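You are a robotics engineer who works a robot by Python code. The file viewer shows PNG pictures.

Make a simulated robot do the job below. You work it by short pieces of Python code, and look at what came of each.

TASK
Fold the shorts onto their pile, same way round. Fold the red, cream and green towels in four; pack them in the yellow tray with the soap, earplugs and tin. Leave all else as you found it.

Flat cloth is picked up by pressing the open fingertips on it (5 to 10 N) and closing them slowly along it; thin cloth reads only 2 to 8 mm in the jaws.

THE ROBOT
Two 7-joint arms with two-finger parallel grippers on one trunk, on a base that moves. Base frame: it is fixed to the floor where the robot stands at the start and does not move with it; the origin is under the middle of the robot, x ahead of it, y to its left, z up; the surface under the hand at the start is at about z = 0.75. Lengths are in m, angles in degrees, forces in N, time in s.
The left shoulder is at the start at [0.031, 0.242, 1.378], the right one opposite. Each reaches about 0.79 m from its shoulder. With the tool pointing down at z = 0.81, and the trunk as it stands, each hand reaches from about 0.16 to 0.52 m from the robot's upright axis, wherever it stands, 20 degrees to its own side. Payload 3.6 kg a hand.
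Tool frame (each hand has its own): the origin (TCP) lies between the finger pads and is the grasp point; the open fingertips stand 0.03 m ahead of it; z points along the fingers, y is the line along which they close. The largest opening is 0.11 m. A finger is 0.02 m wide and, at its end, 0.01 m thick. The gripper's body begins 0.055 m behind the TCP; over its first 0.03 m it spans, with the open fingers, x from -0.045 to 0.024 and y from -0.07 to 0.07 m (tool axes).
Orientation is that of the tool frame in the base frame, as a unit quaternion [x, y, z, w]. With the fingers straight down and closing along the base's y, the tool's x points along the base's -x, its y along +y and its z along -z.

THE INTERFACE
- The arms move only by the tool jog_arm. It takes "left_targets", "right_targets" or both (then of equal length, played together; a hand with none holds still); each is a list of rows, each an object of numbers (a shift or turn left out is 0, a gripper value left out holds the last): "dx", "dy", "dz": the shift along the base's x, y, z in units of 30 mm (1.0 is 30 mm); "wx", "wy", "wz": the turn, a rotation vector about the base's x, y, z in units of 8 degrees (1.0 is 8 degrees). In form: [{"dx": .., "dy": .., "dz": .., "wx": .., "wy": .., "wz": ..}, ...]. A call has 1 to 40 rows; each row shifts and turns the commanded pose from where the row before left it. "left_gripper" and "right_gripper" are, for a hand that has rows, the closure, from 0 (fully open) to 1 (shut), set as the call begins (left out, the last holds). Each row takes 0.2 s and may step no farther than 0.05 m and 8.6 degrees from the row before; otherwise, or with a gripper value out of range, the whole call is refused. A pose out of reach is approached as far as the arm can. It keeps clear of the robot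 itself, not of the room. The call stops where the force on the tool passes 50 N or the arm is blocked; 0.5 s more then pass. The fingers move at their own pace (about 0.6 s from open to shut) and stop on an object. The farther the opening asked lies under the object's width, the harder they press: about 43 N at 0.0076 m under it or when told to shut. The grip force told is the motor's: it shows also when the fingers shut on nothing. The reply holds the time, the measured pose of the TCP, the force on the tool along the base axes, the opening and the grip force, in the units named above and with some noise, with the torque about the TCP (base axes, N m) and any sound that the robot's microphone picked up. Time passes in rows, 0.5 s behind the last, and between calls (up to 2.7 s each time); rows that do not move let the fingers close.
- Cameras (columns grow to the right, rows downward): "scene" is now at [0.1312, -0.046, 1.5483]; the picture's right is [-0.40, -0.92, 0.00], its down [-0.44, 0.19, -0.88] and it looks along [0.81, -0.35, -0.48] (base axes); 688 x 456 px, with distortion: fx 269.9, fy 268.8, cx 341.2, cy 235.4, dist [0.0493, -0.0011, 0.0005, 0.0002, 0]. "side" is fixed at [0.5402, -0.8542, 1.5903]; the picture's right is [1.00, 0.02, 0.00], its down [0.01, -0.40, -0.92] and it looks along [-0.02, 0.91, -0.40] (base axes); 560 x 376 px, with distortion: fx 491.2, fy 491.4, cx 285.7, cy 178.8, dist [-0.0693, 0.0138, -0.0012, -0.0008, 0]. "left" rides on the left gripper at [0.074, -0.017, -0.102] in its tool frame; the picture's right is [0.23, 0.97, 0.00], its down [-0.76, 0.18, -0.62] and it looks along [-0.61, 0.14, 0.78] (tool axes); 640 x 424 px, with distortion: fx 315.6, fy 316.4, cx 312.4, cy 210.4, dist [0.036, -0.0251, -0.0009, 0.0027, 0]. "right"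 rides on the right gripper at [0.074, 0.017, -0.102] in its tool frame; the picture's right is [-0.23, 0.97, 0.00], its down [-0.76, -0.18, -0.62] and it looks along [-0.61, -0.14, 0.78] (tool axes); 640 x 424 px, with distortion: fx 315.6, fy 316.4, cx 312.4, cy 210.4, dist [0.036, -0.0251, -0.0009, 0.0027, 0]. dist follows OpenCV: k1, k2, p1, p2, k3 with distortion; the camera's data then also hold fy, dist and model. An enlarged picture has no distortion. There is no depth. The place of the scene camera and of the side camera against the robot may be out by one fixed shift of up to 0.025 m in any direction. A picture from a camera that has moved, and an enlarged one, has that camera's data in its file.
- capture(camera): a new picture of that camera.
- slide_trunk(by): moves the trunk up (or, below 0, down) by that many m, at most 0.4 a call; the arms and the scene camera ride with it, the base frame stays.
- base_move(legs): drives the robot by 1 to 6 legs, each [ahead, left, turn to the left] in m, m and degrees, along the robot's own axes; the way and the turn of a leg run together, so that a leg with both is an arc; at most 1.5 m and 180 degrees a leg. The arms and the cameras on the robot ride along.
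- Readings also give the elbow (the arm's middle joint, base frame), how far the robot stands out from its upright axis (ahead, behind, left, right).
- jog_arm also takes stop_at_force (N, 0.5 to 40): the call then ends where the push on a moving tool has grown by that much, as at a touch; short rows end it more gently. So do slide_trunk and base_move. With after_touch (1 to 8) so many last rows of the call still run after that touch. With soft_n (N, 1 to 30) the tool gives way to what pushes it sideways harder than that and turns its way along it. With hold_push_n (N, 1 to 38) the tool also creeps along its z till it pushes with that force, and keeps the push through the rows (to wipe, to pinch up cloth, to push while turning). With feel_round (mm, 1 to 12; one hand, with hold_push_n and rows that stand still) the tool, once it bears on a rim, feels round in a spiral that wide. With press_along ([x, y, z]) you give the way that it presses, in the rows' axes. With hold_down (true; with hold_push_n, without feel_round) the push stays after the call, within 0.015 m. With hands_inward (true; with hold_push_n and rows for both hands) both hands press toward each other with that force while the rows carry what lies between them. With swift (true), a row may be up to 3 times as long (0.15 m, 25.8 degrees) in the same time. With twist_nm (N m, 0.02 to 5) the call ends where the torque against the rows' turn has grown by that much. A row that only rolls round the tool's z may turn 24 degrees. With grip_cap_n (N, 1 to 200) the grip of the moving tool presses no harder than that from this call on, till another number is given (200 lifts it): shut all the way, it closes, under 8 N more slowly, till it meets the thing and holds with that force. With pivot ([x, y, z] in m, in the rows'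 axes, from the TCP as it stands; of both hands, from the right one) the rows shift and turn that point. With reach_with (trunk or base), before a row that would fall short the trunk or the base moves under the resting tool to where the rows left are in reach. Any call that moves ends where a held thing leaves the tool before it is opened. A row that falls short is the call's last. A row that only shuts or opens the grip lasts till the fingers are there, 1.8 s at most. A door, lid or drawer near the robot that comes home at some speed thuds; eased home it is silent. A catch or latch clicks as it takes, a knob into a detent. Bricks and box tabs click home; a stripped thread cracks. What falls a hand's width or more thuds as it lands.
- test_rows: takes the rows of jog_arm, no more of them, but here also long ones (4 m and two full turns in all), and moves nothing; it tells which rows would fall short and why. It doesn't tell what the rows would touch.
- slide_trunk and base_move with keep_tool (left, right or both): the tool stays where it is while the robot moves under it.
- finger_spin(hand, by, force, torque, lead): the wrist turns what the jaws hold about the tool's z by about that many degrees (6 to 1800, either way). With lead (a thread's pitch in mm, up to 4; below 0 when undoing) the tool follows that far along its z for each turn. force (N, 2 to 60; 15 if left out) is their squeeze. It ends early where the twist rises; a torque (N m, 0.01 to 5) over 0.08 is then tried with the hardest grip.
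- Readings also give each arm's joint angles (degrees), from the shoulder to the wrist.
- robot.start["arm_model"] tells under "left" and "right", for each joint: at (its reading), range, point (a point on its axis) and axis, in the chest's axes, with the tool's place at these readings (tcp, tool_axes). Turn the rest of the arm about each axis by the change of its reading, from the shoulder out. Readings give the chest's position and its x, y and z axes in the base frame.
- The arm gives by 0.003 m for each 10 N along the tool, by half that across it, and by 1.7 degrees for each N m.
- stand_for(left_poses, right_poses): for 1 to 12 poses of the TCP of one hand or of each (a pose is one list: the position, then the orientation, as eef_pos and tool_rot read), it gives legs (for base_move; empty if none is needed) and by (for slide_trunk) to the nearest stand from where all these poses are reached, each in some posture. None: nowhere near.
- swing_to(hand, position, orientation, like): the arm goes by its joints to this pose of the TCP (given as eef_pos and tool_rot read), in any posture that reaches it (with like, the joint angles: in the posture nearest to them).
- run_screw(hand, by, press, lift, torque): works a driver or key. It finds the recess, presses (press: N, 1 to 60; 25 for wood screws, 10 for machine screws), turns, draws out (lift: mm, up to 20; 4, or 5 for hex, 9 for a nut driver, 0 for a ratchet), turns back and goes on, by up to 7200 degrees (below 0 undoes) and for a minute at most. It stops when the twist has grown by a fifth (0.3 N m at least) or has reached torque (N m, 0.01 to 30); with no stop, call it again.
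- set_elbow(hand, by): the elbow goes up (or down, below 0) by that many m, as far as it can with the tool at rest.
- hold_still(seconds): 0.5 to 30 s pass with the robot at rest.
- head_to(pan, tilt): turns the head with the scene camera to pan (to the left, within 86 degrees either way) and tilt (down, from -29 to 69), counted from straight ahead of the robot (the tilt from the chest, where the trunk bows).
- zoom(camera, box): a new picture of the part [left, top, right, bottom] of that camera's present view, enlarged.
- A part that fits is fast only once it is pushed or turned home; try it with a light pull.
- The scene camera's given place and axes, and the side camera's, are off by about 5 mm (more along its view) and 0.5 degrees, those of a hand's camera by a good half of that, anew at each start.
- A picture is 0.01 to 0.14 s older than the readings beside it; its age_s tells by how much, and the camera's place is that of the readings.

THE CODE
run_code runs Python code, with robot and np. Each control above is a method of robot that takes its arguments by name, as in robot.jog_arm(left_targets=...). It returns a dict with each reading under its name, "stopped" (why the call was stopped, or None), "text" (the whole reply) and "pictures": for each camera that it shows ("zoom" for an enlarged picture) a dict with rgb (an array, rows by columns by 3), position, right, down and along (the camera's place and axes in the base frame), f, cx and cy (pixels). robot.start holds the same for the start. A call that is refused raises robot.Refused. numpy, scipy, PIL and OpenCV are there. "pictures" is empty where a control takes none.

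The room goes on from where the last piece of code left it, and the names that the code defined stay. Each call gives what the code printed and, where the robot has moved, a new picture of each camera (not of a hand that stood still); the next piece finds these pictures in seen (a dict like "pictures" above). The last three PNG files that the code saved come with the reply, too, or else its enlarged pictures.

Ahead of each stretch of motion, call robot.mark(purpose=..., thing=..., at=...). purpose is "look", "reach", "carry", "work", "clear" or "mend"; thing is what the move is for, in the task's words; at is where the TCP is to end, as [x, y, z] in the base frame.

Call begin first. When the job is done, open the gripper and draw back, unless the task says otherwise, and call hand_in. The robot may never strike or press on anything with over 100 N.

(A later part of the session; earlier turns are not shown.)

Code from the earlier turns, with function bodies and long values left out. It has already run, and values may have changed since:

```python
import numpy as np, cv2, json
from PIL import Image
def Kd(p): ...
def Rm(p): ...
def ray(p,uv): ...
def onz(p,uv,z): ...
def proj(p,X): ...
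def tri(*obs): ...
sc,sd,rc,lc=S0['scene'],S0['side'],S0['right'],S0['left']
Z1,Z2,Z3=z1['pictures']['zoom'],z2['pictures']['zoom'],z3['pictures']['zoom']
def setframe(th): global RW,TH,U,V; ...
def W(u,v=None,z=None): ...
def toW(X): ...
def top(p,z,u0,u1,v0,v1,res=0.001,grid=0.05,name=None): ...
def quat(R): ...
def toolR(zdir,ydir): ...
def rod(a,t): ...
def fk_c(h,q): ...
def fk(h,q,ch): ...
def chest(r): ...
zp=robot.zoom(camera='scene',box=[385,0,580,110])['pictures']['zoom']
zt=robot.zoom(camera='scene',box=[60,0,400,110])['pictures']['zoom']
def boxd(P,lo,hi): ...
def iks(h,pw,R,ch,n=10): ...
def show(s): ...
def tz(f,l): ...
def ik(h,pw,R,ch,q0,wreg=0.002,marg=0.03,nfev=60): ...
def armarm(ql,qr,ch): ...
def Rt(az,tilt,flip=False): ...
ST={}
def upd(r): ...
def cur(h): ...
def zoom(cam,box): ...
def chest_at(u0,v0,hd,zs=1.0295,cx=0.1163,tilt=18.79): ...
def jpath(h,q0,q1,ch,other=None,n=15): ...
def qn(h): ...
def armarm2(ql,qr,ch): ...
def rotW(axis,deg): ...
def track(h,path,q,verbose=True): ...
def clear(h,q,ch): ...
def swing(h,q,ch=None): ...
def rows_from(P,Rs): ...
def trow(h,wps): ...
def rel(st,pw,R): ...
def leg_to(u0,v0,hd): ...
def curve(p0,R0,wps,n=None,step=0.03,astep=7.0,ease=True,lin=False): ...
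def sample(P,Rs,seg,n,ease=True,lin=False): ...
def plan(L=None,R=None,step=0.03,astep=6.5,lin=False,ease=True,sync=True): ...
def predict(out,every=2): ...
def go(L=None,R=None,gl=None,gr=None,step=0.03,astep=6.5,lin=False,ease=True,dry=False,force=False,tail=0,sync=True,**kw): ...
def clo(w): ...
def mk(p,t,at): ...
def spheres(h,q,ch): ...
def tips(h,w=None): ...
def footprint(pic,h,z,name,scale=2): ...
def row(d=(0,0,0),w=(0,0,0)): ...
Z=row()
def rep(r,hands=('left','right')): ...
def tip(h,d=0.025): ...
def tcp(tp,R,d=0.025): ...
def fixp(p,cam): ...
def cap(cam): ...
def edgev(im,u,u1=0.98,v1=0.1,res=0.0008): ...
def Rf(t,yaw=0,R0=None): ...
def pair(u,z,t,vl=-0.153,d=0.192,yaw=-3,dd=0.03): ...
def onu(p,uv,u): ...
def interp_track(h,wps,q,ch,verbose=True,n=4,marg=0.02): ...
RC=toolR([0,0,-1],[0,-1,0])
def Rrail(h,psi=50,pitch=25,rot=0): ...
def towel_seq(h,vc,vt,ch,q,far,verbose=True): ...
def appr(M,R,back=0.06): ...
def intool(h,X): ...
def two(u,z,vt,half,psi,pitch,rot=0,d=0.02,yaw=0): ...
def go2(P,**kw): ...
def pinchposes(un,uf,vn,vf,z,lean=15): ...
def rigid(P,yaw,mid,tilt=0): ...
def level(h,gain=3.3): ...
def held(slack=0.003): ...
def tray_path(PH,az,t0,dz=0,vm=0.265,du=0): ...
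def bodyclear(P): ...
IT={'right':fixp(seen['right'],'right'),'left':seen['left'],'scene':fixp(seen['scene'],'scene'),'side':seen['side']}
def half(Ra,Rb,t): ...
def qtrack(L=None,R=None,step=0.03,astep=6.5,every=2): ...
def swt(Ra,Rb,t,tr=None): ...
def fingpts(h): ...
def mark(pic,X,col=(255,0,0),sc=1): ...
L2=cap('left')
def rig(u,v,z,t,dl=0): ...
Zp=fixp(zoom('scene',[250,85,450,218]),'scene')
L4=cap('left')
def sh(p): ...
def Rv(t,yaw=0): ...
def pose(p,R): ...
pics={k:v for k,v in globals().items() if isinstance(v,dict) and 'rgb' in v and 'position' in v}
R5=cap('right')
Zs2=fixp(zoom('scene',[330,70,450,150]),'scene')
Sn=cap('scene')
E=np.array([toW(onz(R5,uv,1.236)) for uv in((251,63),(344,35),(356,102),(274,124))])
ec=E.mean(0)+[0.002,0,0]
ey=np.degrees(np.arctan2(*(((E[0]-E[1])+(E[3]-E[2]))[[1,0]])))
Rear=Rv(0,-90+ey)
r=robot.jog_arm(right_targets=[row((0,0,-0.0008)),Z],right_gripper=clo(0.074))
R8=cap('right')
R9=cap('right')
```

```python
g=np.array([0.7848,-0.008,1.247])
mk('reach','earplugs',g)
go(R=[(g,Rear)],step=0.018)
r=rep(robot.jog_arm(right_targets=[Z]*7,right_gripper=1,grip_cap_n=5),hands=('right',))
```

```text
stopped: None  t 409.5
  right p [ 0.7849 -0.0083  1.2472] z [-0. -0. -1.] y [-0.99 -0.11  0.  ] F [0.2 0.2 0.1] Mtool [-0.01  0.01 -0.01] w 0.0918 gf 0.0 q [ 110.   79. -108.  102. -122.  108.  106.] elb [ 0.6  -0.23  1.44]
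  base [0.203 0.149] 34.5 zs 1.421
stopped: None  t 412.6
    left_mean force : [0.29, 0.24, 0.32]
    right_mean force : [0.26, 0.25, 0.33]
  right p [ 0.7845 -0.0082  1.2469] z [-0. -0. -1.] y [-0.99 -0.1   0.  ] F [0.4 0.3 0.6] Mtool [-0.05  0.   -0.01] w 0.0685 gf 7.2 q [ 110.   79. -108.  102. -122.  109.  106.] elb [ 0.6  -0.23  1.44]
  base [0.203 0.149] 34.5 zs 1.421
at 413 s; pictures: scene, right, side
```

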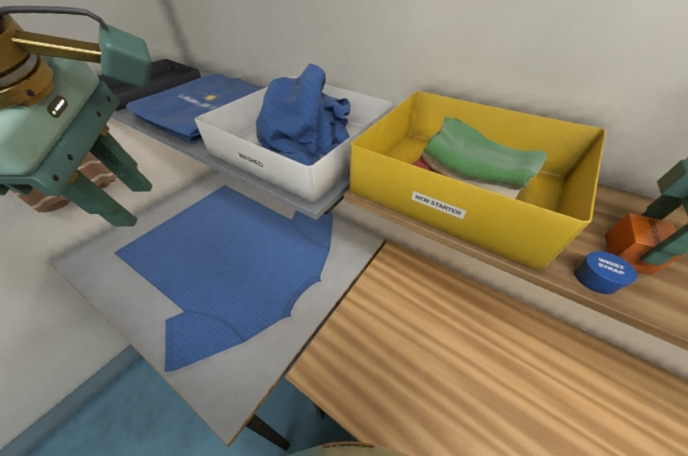

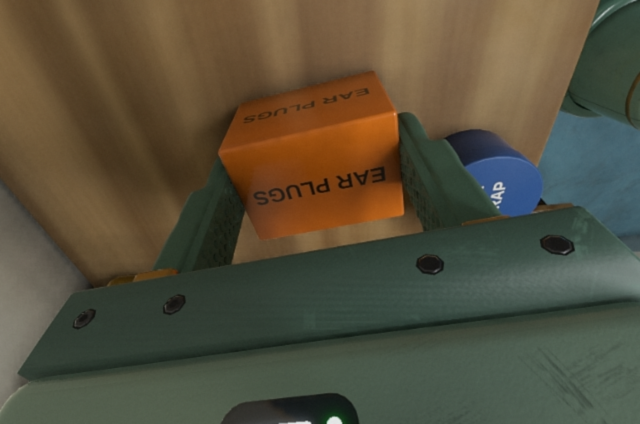

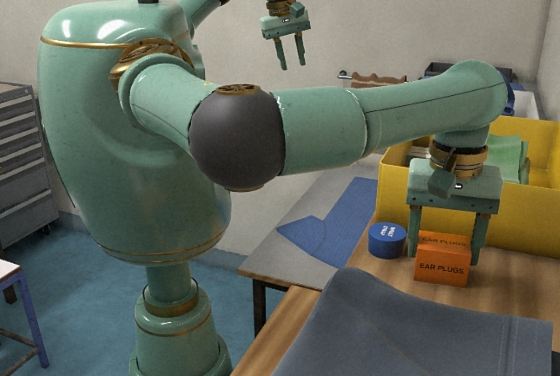

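```python
Rp=[((0.783,-0.006,1.315),Rear),((0.77,0.02,1.374),Rv(0,-65)),((0.735,0.12,1.383),Rv(0,-25)),((0.717,0.180,1.358),RC)]
qtrack(R=Rp,step=0.028)
mk('carry','earplugs',(0.717,0.18,1.251))
go(R=Rp,step=0.028)
R10=cap('right');_=top(R10,1.194,0.62,0.82,0.06,0.36,0.0003,name='a.png')
```

```text
right min j6 111.0 max j4 102.0 end [ 117.   50. -103.   99. -111.  117.   44.] {} 19
every row is in reach
stopped: None  t 416.6
  right p [0.7171 0.1807 1.3576] z [ 0.    0.01 -1.  ] y [-0.   -1.   -0.01] F [-0.2  0.  -0.2] Mtool [ 0.01  0.05 -0.02] w 0.0685 gf 7.7 q [ 119.   50. -104.  100. -110.  115.   45.] elb [ 0.65 -0.1   1.52]
  base [0.203 0.149] 34.5 zs 1.4208
at 417 s; pictures: scene, right, side, a.png
```

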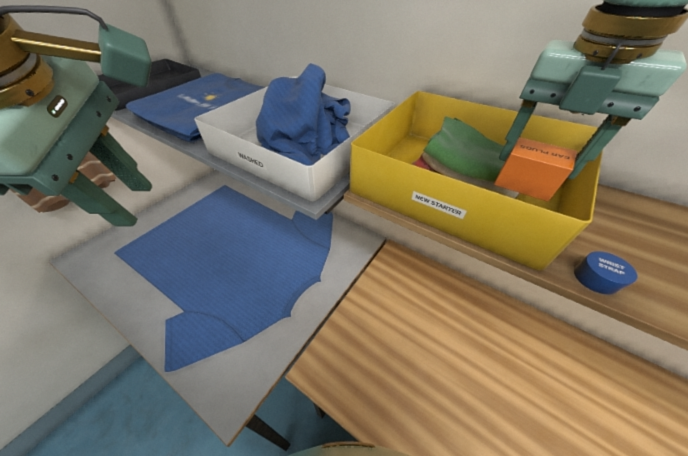

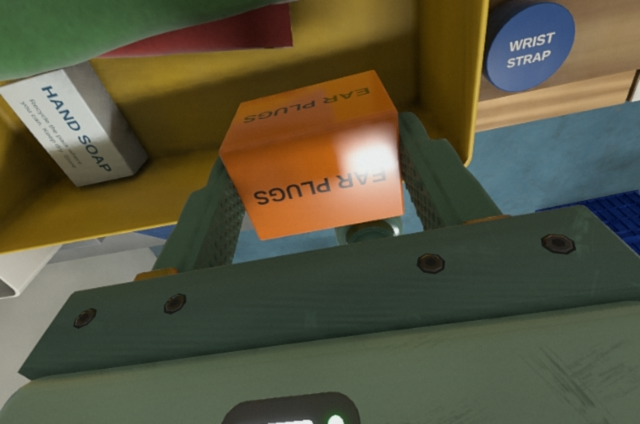

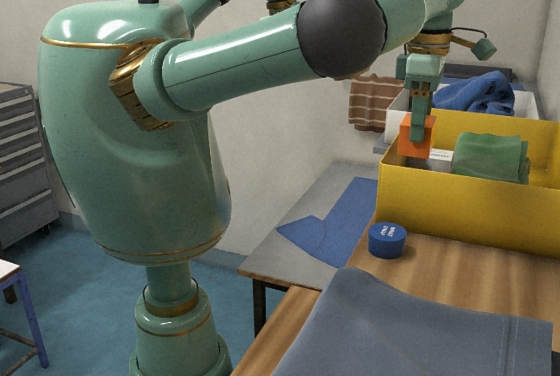

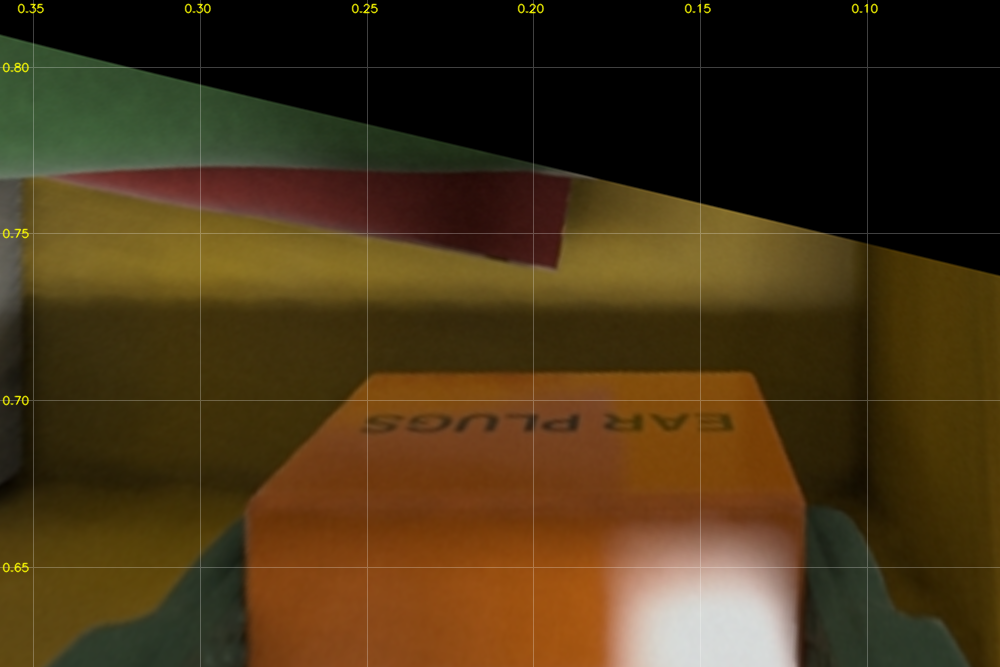

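```python
go(R=[((0.713,0.179,1.325),RC),((0.712,0.179,1.262),RC)],step=0.018)
r=rep(robot.jog_arm(right_targets=[row((0,0,-0.004))]*5,stop_at_force=2.0),hands=('right',))
```

```text
stopped: None  t 418.4
  right p [0.7125 0.1778 1.2625] z [-0. -0. -1.] y [ 0. -1.  0.] F [-0.1 -0.  -0.6] Mtool [ 0.    0.01 -0.02] w 0.0685 gf 7.2 q [ 107.   53. -105.  105. -114.  103.   53.] elb [ 0.66 -0.11  1.47]
  base [0.203 0.149] 34.5 zs 1.4208
stopped: stopped in row 5 (right hand): the force on the tool changed by as much as was asked; the commanded pose now lies on the row's line, as far along as the tool got  t 419.8
    stopped in row 5 (right hand) : the force on the tool changed by as much as was asked; the commanded pose now lies on the row's line, as far along as the tool got
  right p [0.7124 0.1783 1.251 ] z [-0. -0. -1.] y [ 0. -1.  0.] F [-0.1  0.6 -0.1] Mtool [-0.07  0.02 -0.02] w 0.0685 gf 3.5 q [ 105.   53. -105.  106. -114.  102.   54.] elb [ 0.66 -0.11  1.46]
  base [0.203 0.149] 34.5 zs 1.4208
at 420 s; pictures: scene, right, side
```

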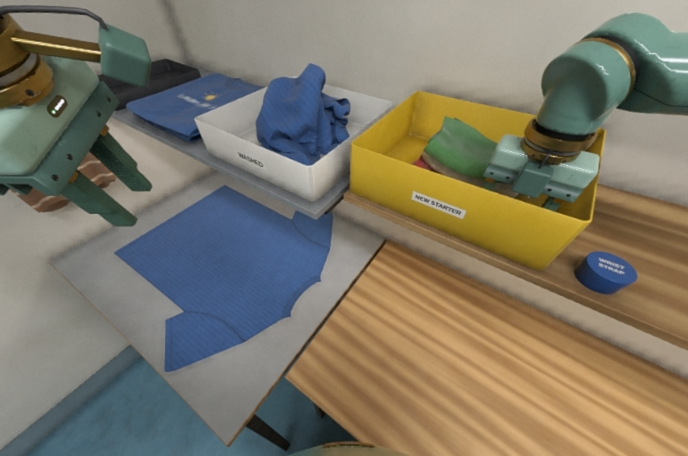

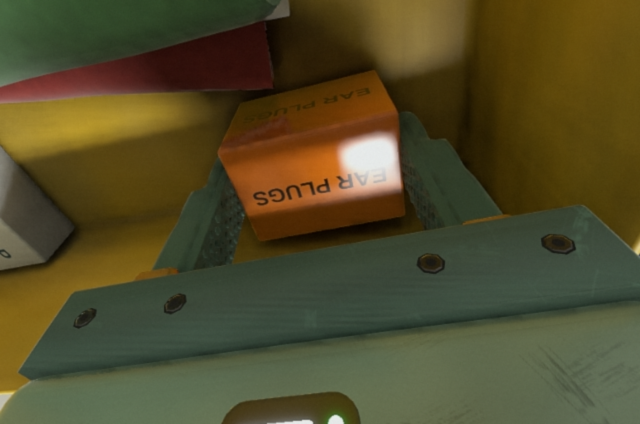

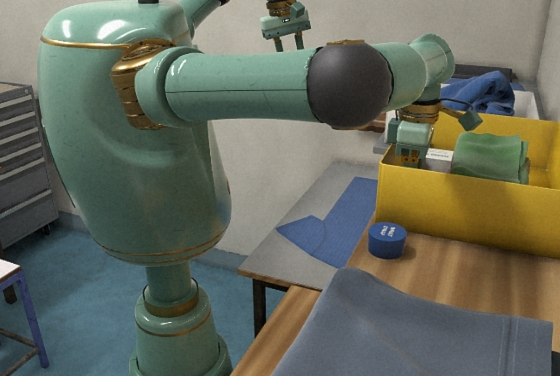

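```python
print(toW(onz(R10,(532,46),1.219)))
tc=np.array([0.7025,0.031,1.209]);Rtin=Rv(-5,-90)
mk('clear','earplugs',(0.712,0.175,1.345))
r=robot.jog_arm(right_targets=[Z,Z],right_gripper=clo(0.083));upd(r)
go(R=[((0.7125,0.178,1.30),RC),((0.712,0.172,1.345),RC)],step=0.028)
mk('reach','tin',tcp(tc,Rtin,0.08))
Rp=[((0.708,0.10,1.358),Rv(-2,-40)),((0.704,0.035,1.335),Rv(-4,-78)),(tcp(tc,Rtin,0.08),Rtin)]
qtrack(R=Rp)
go(R=Rp,step=0.028,astep=7.5,gr=clo(0.078))
R11=cap('right');_=top(R11,1.219,0.62,0.80,-0.06,0.12,0.0003,name='a.png')
```

```text
[0.7052 0.0305 1.219 ]
stopped: None  t 422.0
  right p [0.7115 0.1717 1.3456] z [ 0.    0.01 -1.  ] y [-0.01 -1.   -0.01] F [ 0.1  0.6 -0.2] Mtool [-0.08 -0.   -0.01] w 0.0828 gf 0.0 q [ 117.   52. -103.  103. -111.  115.   46.] elb [ 0.65 -0.11  1.51]
  base [0.203 0.149] 34.5 zs 1.4208
right min j6 113.0 max j4 121.0 end [ 113.   84. -102.  121. -119.  113.  124.] {} 17
every row is in reach
stopped: None  t 425.3
  right p [0.7024 0.024  1.2883] z [-0.    0.09 -1.  ] y [-1. -0.  0.] F [-0.4  0.2 -0.5] Mtool [ 0.06  0.02 -0.04] w 0.079 gf 0.1 q [ 110.   84.  -99.  121. -119.  114.  124.] elb [ 0.59 -0.25  1.44]
  base [0.203 0.149] 34.5 zs 1.4208
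at 425 s; pictures: scene, right, side, a.png
```

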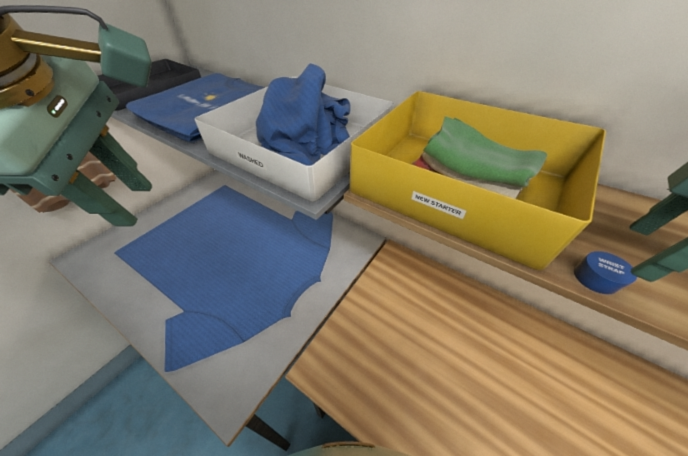

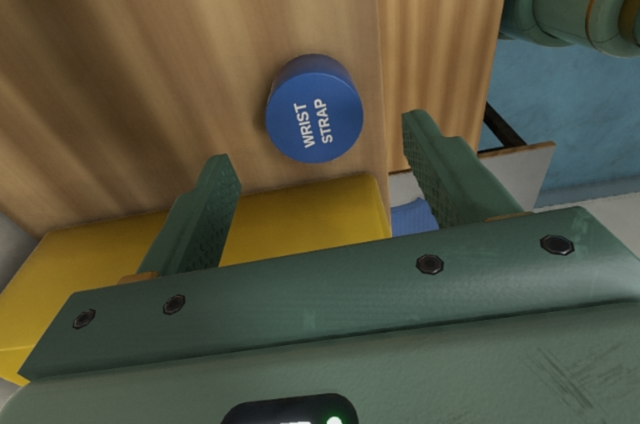

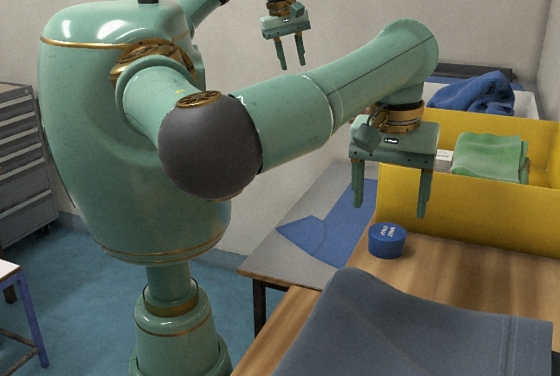

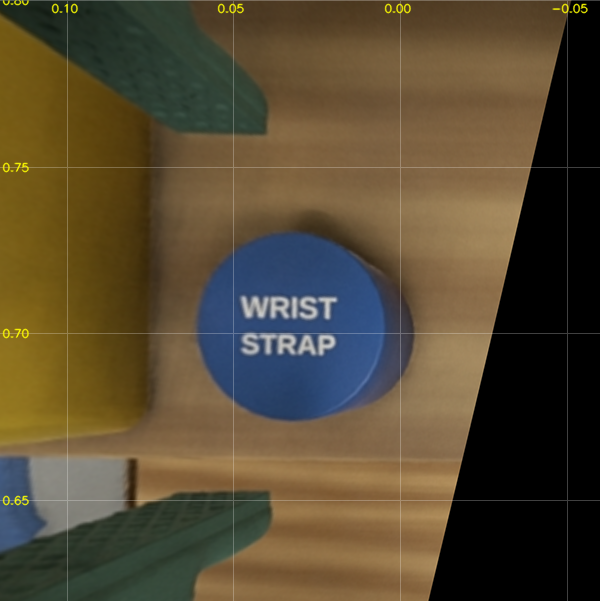

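```python
tc=np.array([0.704,0.032,1.206]);g=tcp(tc,Rtin,0.02)
mk('reach','tin',g)
go(R=[(g,Rtin)],step=0.018)
r=rep(robot.jog_arm(right_targets=[Z]*6,right_gripper=1,grip_cap_n=10),hands=('right',))
ok=0.05<ST['right_grip_width']<0.06
Rpl=Rv(-5,0);pc=np.array([0.716,0.283,1.21])
if ok:
    Rp=[(g+[0,-0.006,0.075],Rtin),((0.707,0.04,1.355),Rv(-5,-72)),((0.714,0.16,1.365),Rv(-5,-32)),((0.722,0.26,1.352),Rv(-5,-6)),(tcp(pc,Rpl,0.02)+[0,0,0.095],Rpl)]
    qtrack(R=Rp,step=0.028)
    mk('carry','tin',tcp(pc,Rpl,0.02))
    go(R=Rp,step=0.028)
    R12=cap('right');_=top(R12,1.194,0.62,0.82,0.12,0.44,0.0003,name='a.png')
```

```text
stopped: None  t 426.4
  right p [0.7044 0.0301 1.2254] z [-0.    0.08 -1.  ] y [-1. -0.  0.] F [-0.2  0.3 -0.2] Mtool [ 0.05  0.05 -0.03] w 0.079 gf 0.1 q [ 101.   84. -102.  122. -120.  100.  131.] elb [ 0.59 -0.25  1.43]
  base [0.203 0.149] 34.5 zs 1.4208
stopped: None  t 429.4
    left_mean force : [0.16, 0.28, 0.25]
    right_mean force : [-0.19, 0.28, -0.01]
  right p [0.7046 0.0302 1.2258] z [ 0.    0.08 -1.  ] y [-1.  0.  0.] F [-0.   0.1 -0.3] Mtool [ 0.01  0.02 -0.03] w 0.0546 gf 8.4 q [ 101.   84. -102.  122. -120.  100.  131.] elb [ 0.59 -0.25  1.43]
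  base [0.203 0.149] 34.5 zs 1.4208
right min j6 103.0 max j4 121.0 end [ 107.   32.  -98.   80. -110.  115.   44.] {'tray': 0.033, 'trayR': 0.033, 'pile': 0.046} 20
every row is in reach
stopped: None  t 433.9
  right p [0.7176 0.2835 1.3249] z [-0.08 -0.   -1.  ] y [ 0. -1.  0.] F [-0.5  0.5 -1. ] Mtool [-0.08  0.08 -0.02] w 0.0546 gf 8.5 q [ 109.   32. -101.   80. -107.  112.   45.] elb [0.66 0.   1.5 ]
  base [0.203 0.149] 34.5 zs 1.4206
at 434 s; pictures: scene, right, side, a.png
```

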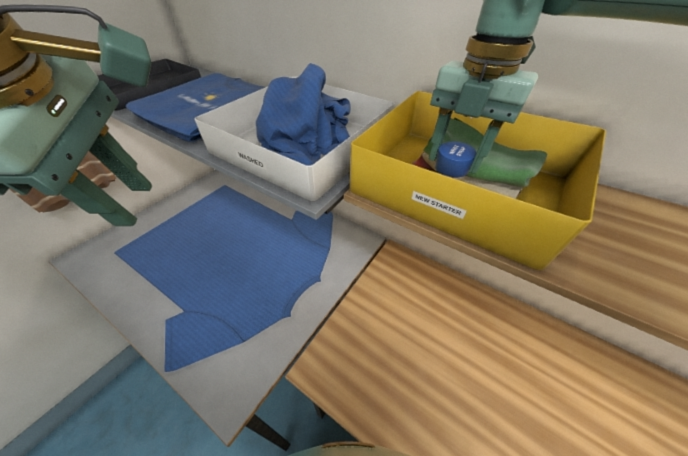

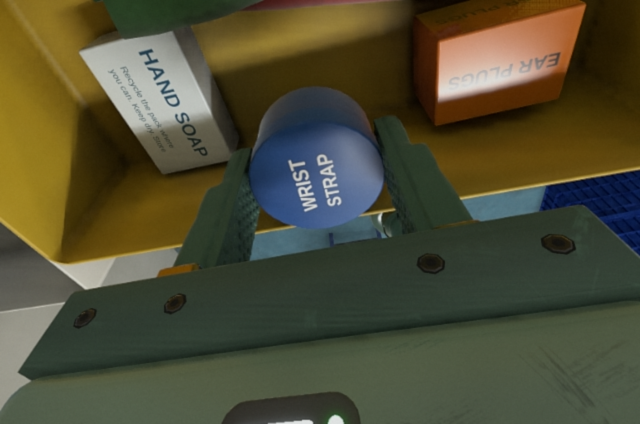

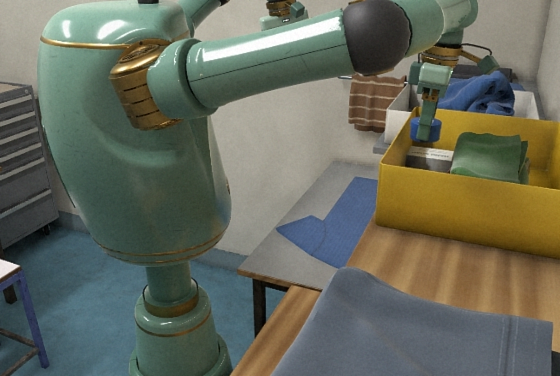

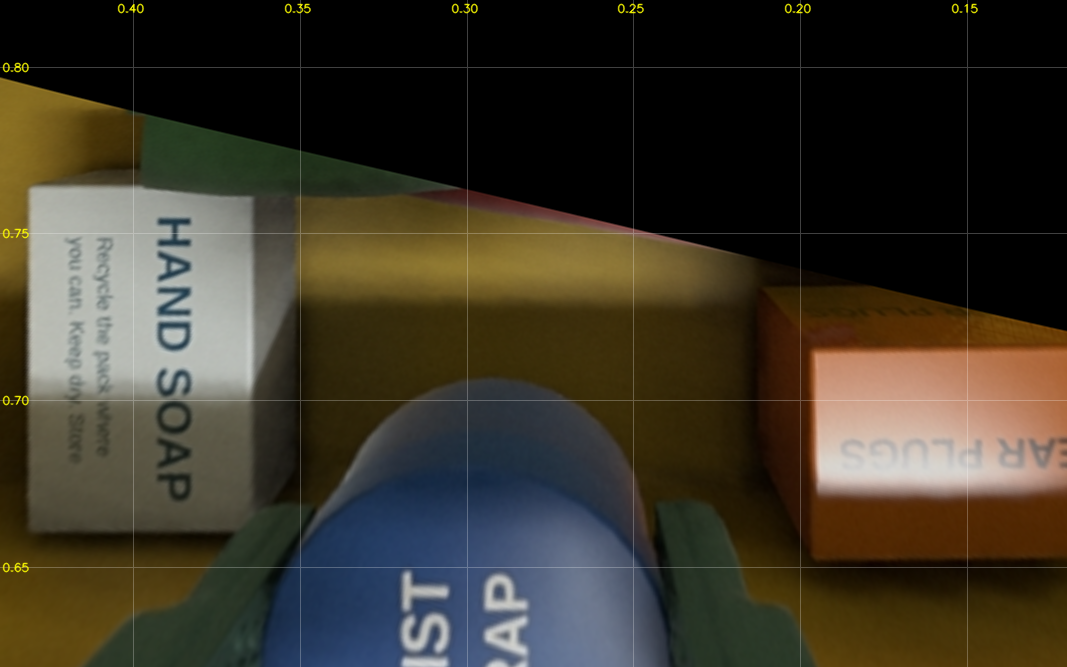

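```python
go(R=[(tcp(pc,Rpl,0.02)+[-0.001,0,0.011],Rpl)],step=0.018)
r=rep(robot.jog_arm(right_targets=[row((0,0,-0.004))]*5,stop_at_force=2.5),hands=('right',))
```

```text
stopped: None  t 435.6
  right p [0.7166 0.2825 1.2408] z [-0.1  0.  -1. ] y [ 0. -1. -0.] F [ 0.1  0.4 -0.3] Mtool [-0.04 -0.01 -0.02] w 0.0546 gf 8.5 q [  99.   33. -101.   83. -109.  103.   51.] elb [0.67 0.   1.46]
  base [0.203 0.149] 34.5 zs 1.4206
stopped: stopped in row 5 (right hand): the force on the tool changed by as much as was asked; the commanded pose now lies on the row's line, as far along as the tool got  t 437.0
    stopped in row 5 (right hand) : the force on the tool changed by as much as was asked; the commanded pose now lies on the row's line, as far along as the tool got
  right p [0.7166 0.2829 1.2297] z [-0.1 -0.  -1. ] y [ 0. -1.  0.] F [ 0.   0.2 -0.6] Mtool [-0.02  0.01 -0.02] w 0.0546 gf 9.2 q [  98.   33. -101.   83. -109.  101.   51.] elb [0.67 0.   1.45]
  base [0.203 0.149] 34.5 zs 1.4205
at 437 s; pictures: scene, right, side
```

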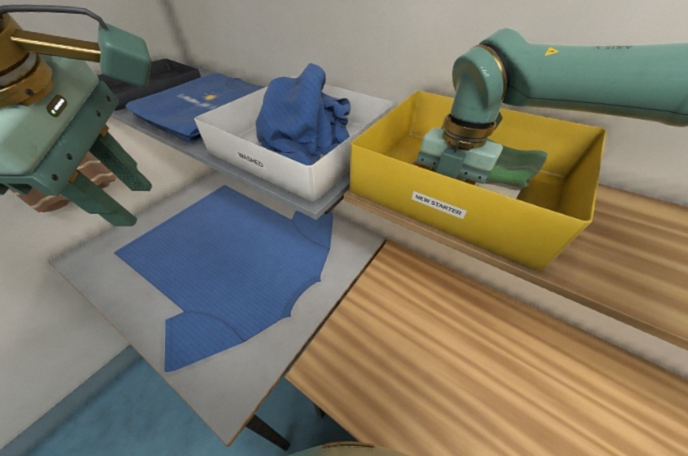

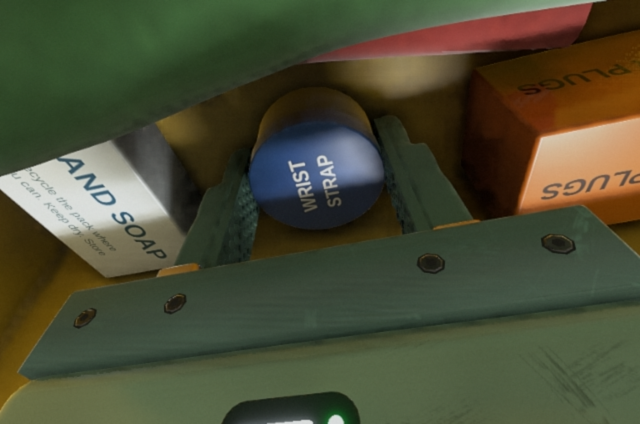

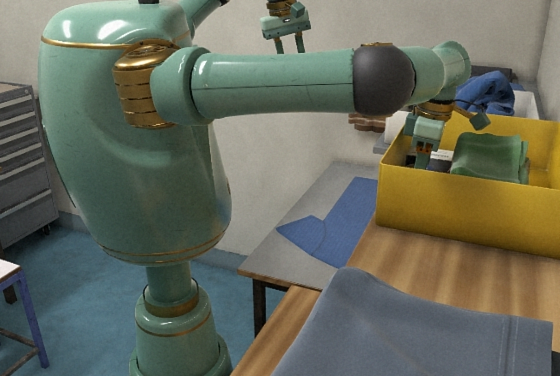

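```python
mk('clear','tin',(0.70,0.26,1.40))
r=robot.jog_arm(right_targets=[Z,Z],right_gripper=clo(0.072));upd(r)
go(R=[((0.719,0.283,1.29),Rpl),((0.718,0.28,1.35),Rv(2)),((0.70,0.26,1.40),Rv(16))],step=0.028)
Zs2=zoom('scene',[330,70,630,270]);Image.fromarray(Zs2['rgb']).save('a.png')
Zd=zoom('side',[370,90,560,217]);Image.fromarray(Zd['rgb']).resize((1120,int(1120*Zd['rgb'].shape[0]/Zd['rgb'].shape[1]))).save('b.png')
```

```text
stopped: None  t 440.1
  right p [0.7001 0.2598 1.4006] z [ 0.28  0.   -0.96] y [ 0. -1. -0.] F [-0.3  0.4  0.2] Mtool [-0.06  0.05 -0.03] w 0.0716 gf 0.2 q [ 123.   35. -103.   98. -118.  115.   56.] elb [ 0.64 -0.03  1.56]
  base [0.203 0.149] 34.5 zs 1.4205
at 440 s; pictures: scene, right, side, a.png, b.png
```

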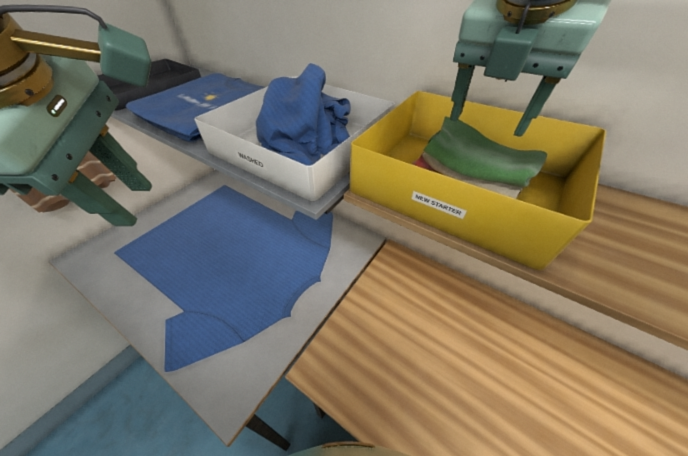

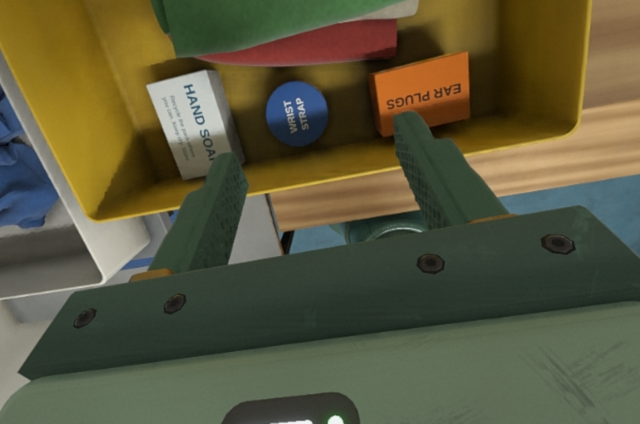

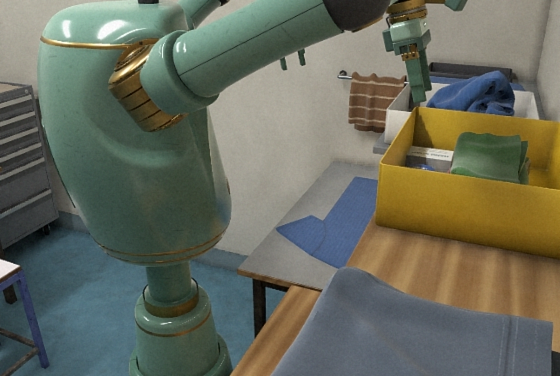

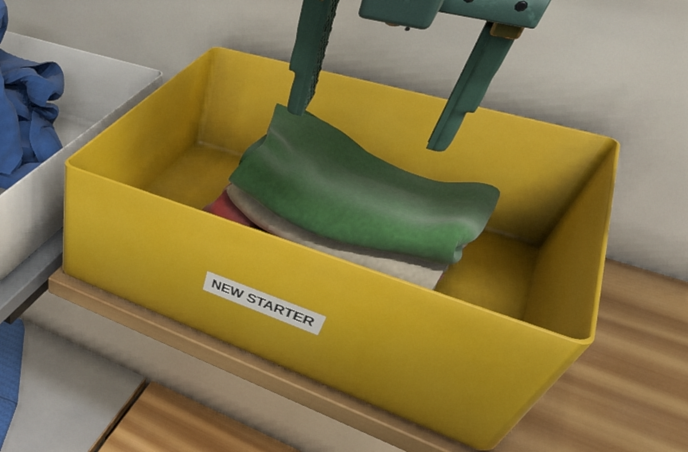

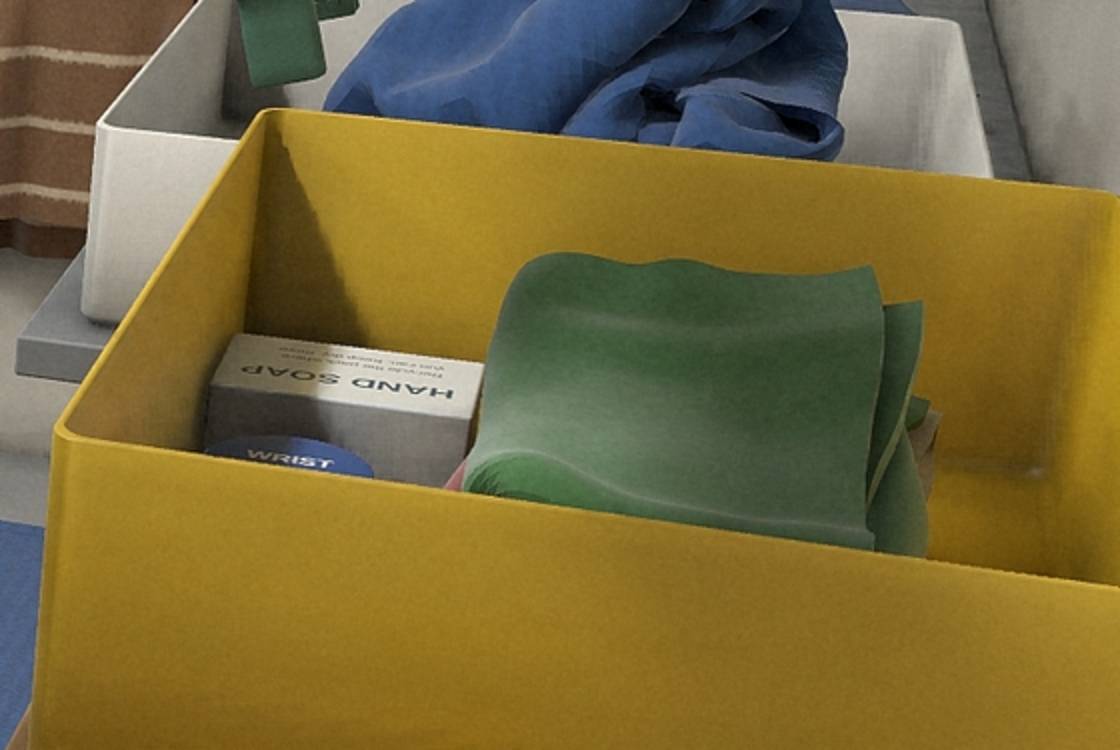

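```python
mk('clear','yellow tray',(0.57,0.07,1.39))
pl_,Rl_=cur('left')
go(L=[(pl_,Rl_),(pl_,Rl_)],R=[((0.635,0.165,1.405),Rv(16,-5)),((0.57,0.07,1.39),Rv(14,-10))],dry=True)
rows,out=plan(None,[((0.635,0.165,1.405),Rv(16,-5)),((0.57,0.07,1.39),Rv(14,-10))],0.03,6.5,False,True,True)
t=robot.test_rows(**rows)['text'];print(t)
if t=='every row is in reach':
    n=len(rows['right_targets'])
    r=rep(robot.jog_arm(right_targets=rows['right_targets'],left_targets=[Z]*n,left_gripper=0,right_gripper=0,grip_cap_n=200))
Zd=zoom('side',[270,200,560,376]);Image.fromarray(Zd['rgb']).save('a.png')
Sn=cap('side');Image.fromarray(np.hstack([sd['rgb'],Sn['rgb']])).save('b.png')
```

```text
10 rows; every row is in reach
({}, {'left': array([ 126.,   59.,  -98.,  131., -111.,  112.,  -56.]), 'right': array([ 127.,   65.,  -88.,  140., -116.,  137.,   69.])})
every row is in reach
stopped: None  t 442.6
  left p [0.3477 0.5358 1.3751] z [ 0.17  0.12 -0.98] y [-0.8  -0.56 -0.21] F [0.3 0.7 0.2] Mtool [-0.09  0.06  0.01] w 0.11 gf 0.0 q [ 126.   60.  -98.  130. -111.  112.  -56.] elb [0.07 0.66 1.52]
  right p [0.5706 0.0695 1.3895] z [ 0.24 -0.05 -0.97] y [-0.18 -0.98  0.  ] F [-0.3  0.3  0.1] Mtool [-0.02  0.05 -0.  ] w 0.1097 gf 0.0 q [ 135.   66.  -97.  142. -112.  131.   73.] elb [ 0.61 -0.19  1.53]
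  base [0.203 0.149] 34.5 zs 1.4206
at 443 s; pictures: scene, right, left, side, a.png, b.png
```

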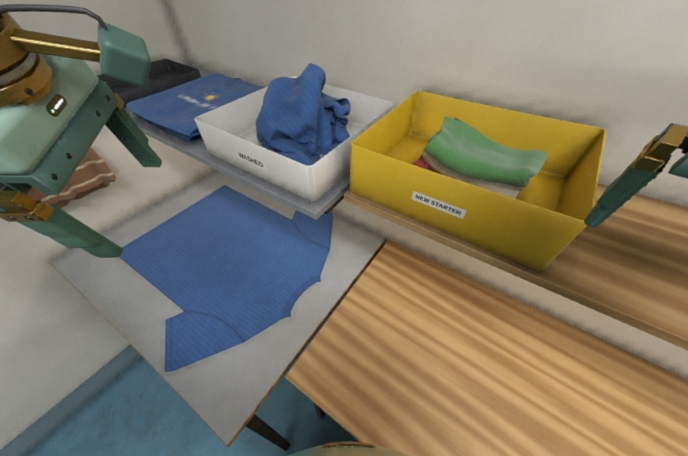

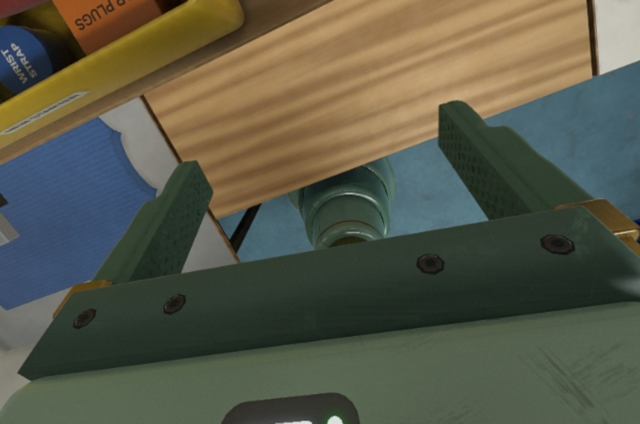

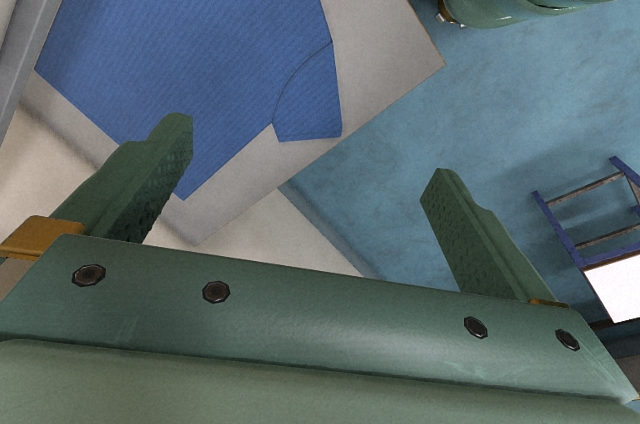

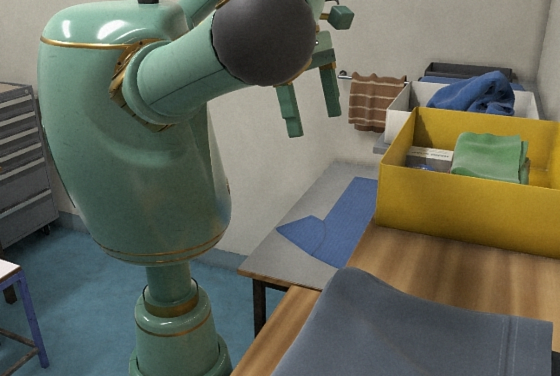

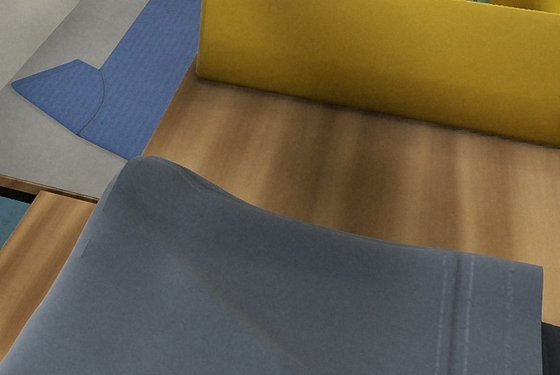

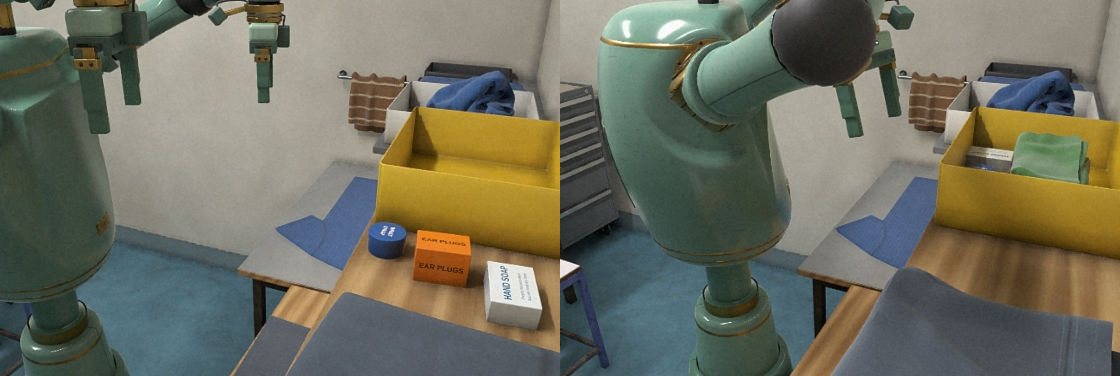

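```python
def fit(a): return cv2.resize(np.clip(a.astype(float)*1.4,0,255).astype(np.uint8),(688,452))
Image.fromarray(np.vstack([np.hstack([fit(zp['rgb']),fit(Zp['rgb'])]),np.hstack([fit(Z1['rgb']),fit(zt['rgb'])])])).save('a.png')
```

```text
at 443 s; pictures: a.png
```

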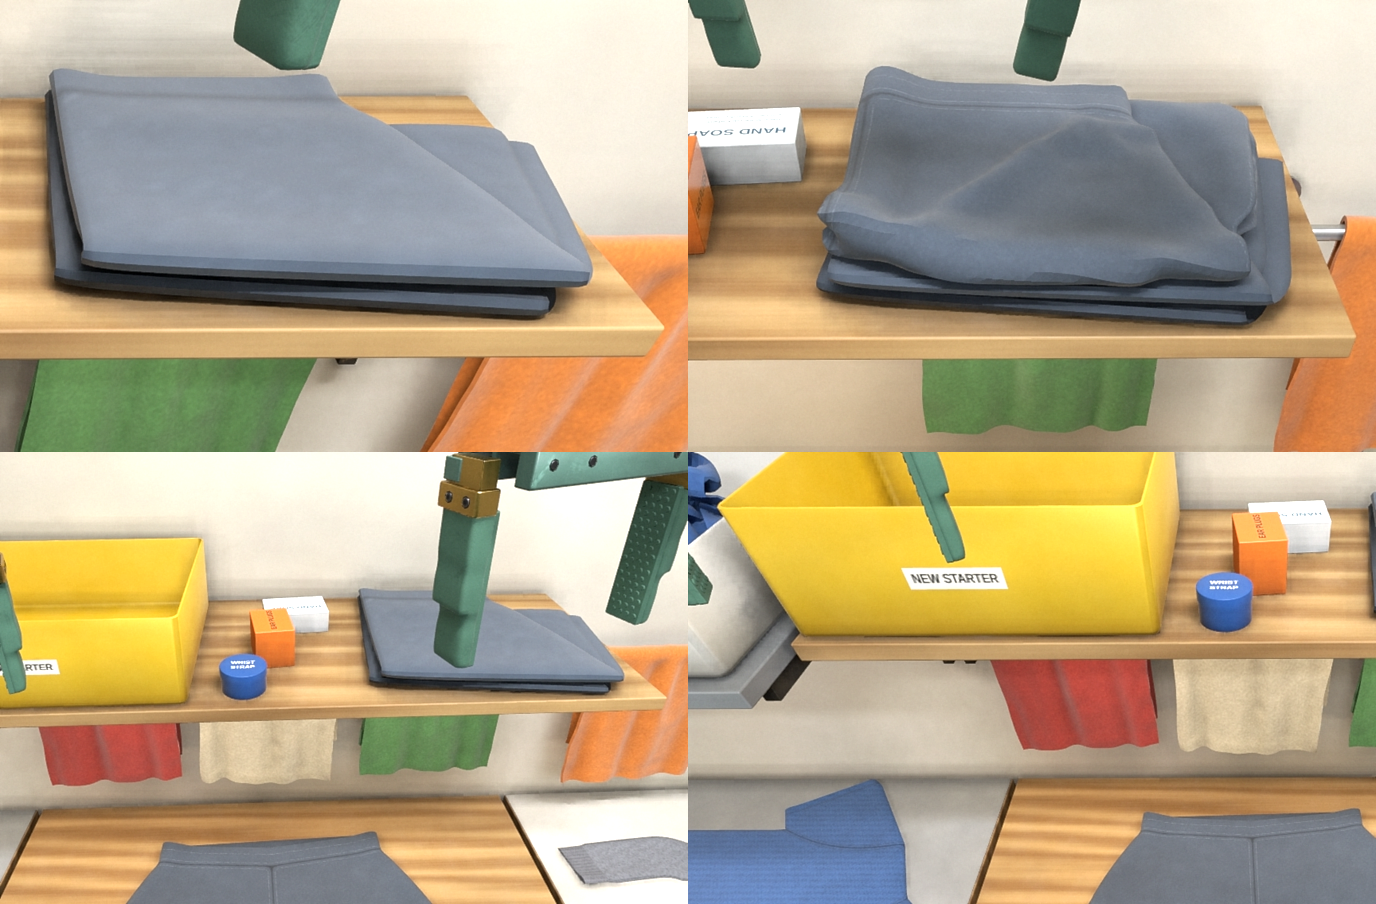

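Request:
hand_in()

```text
Handed in.
```

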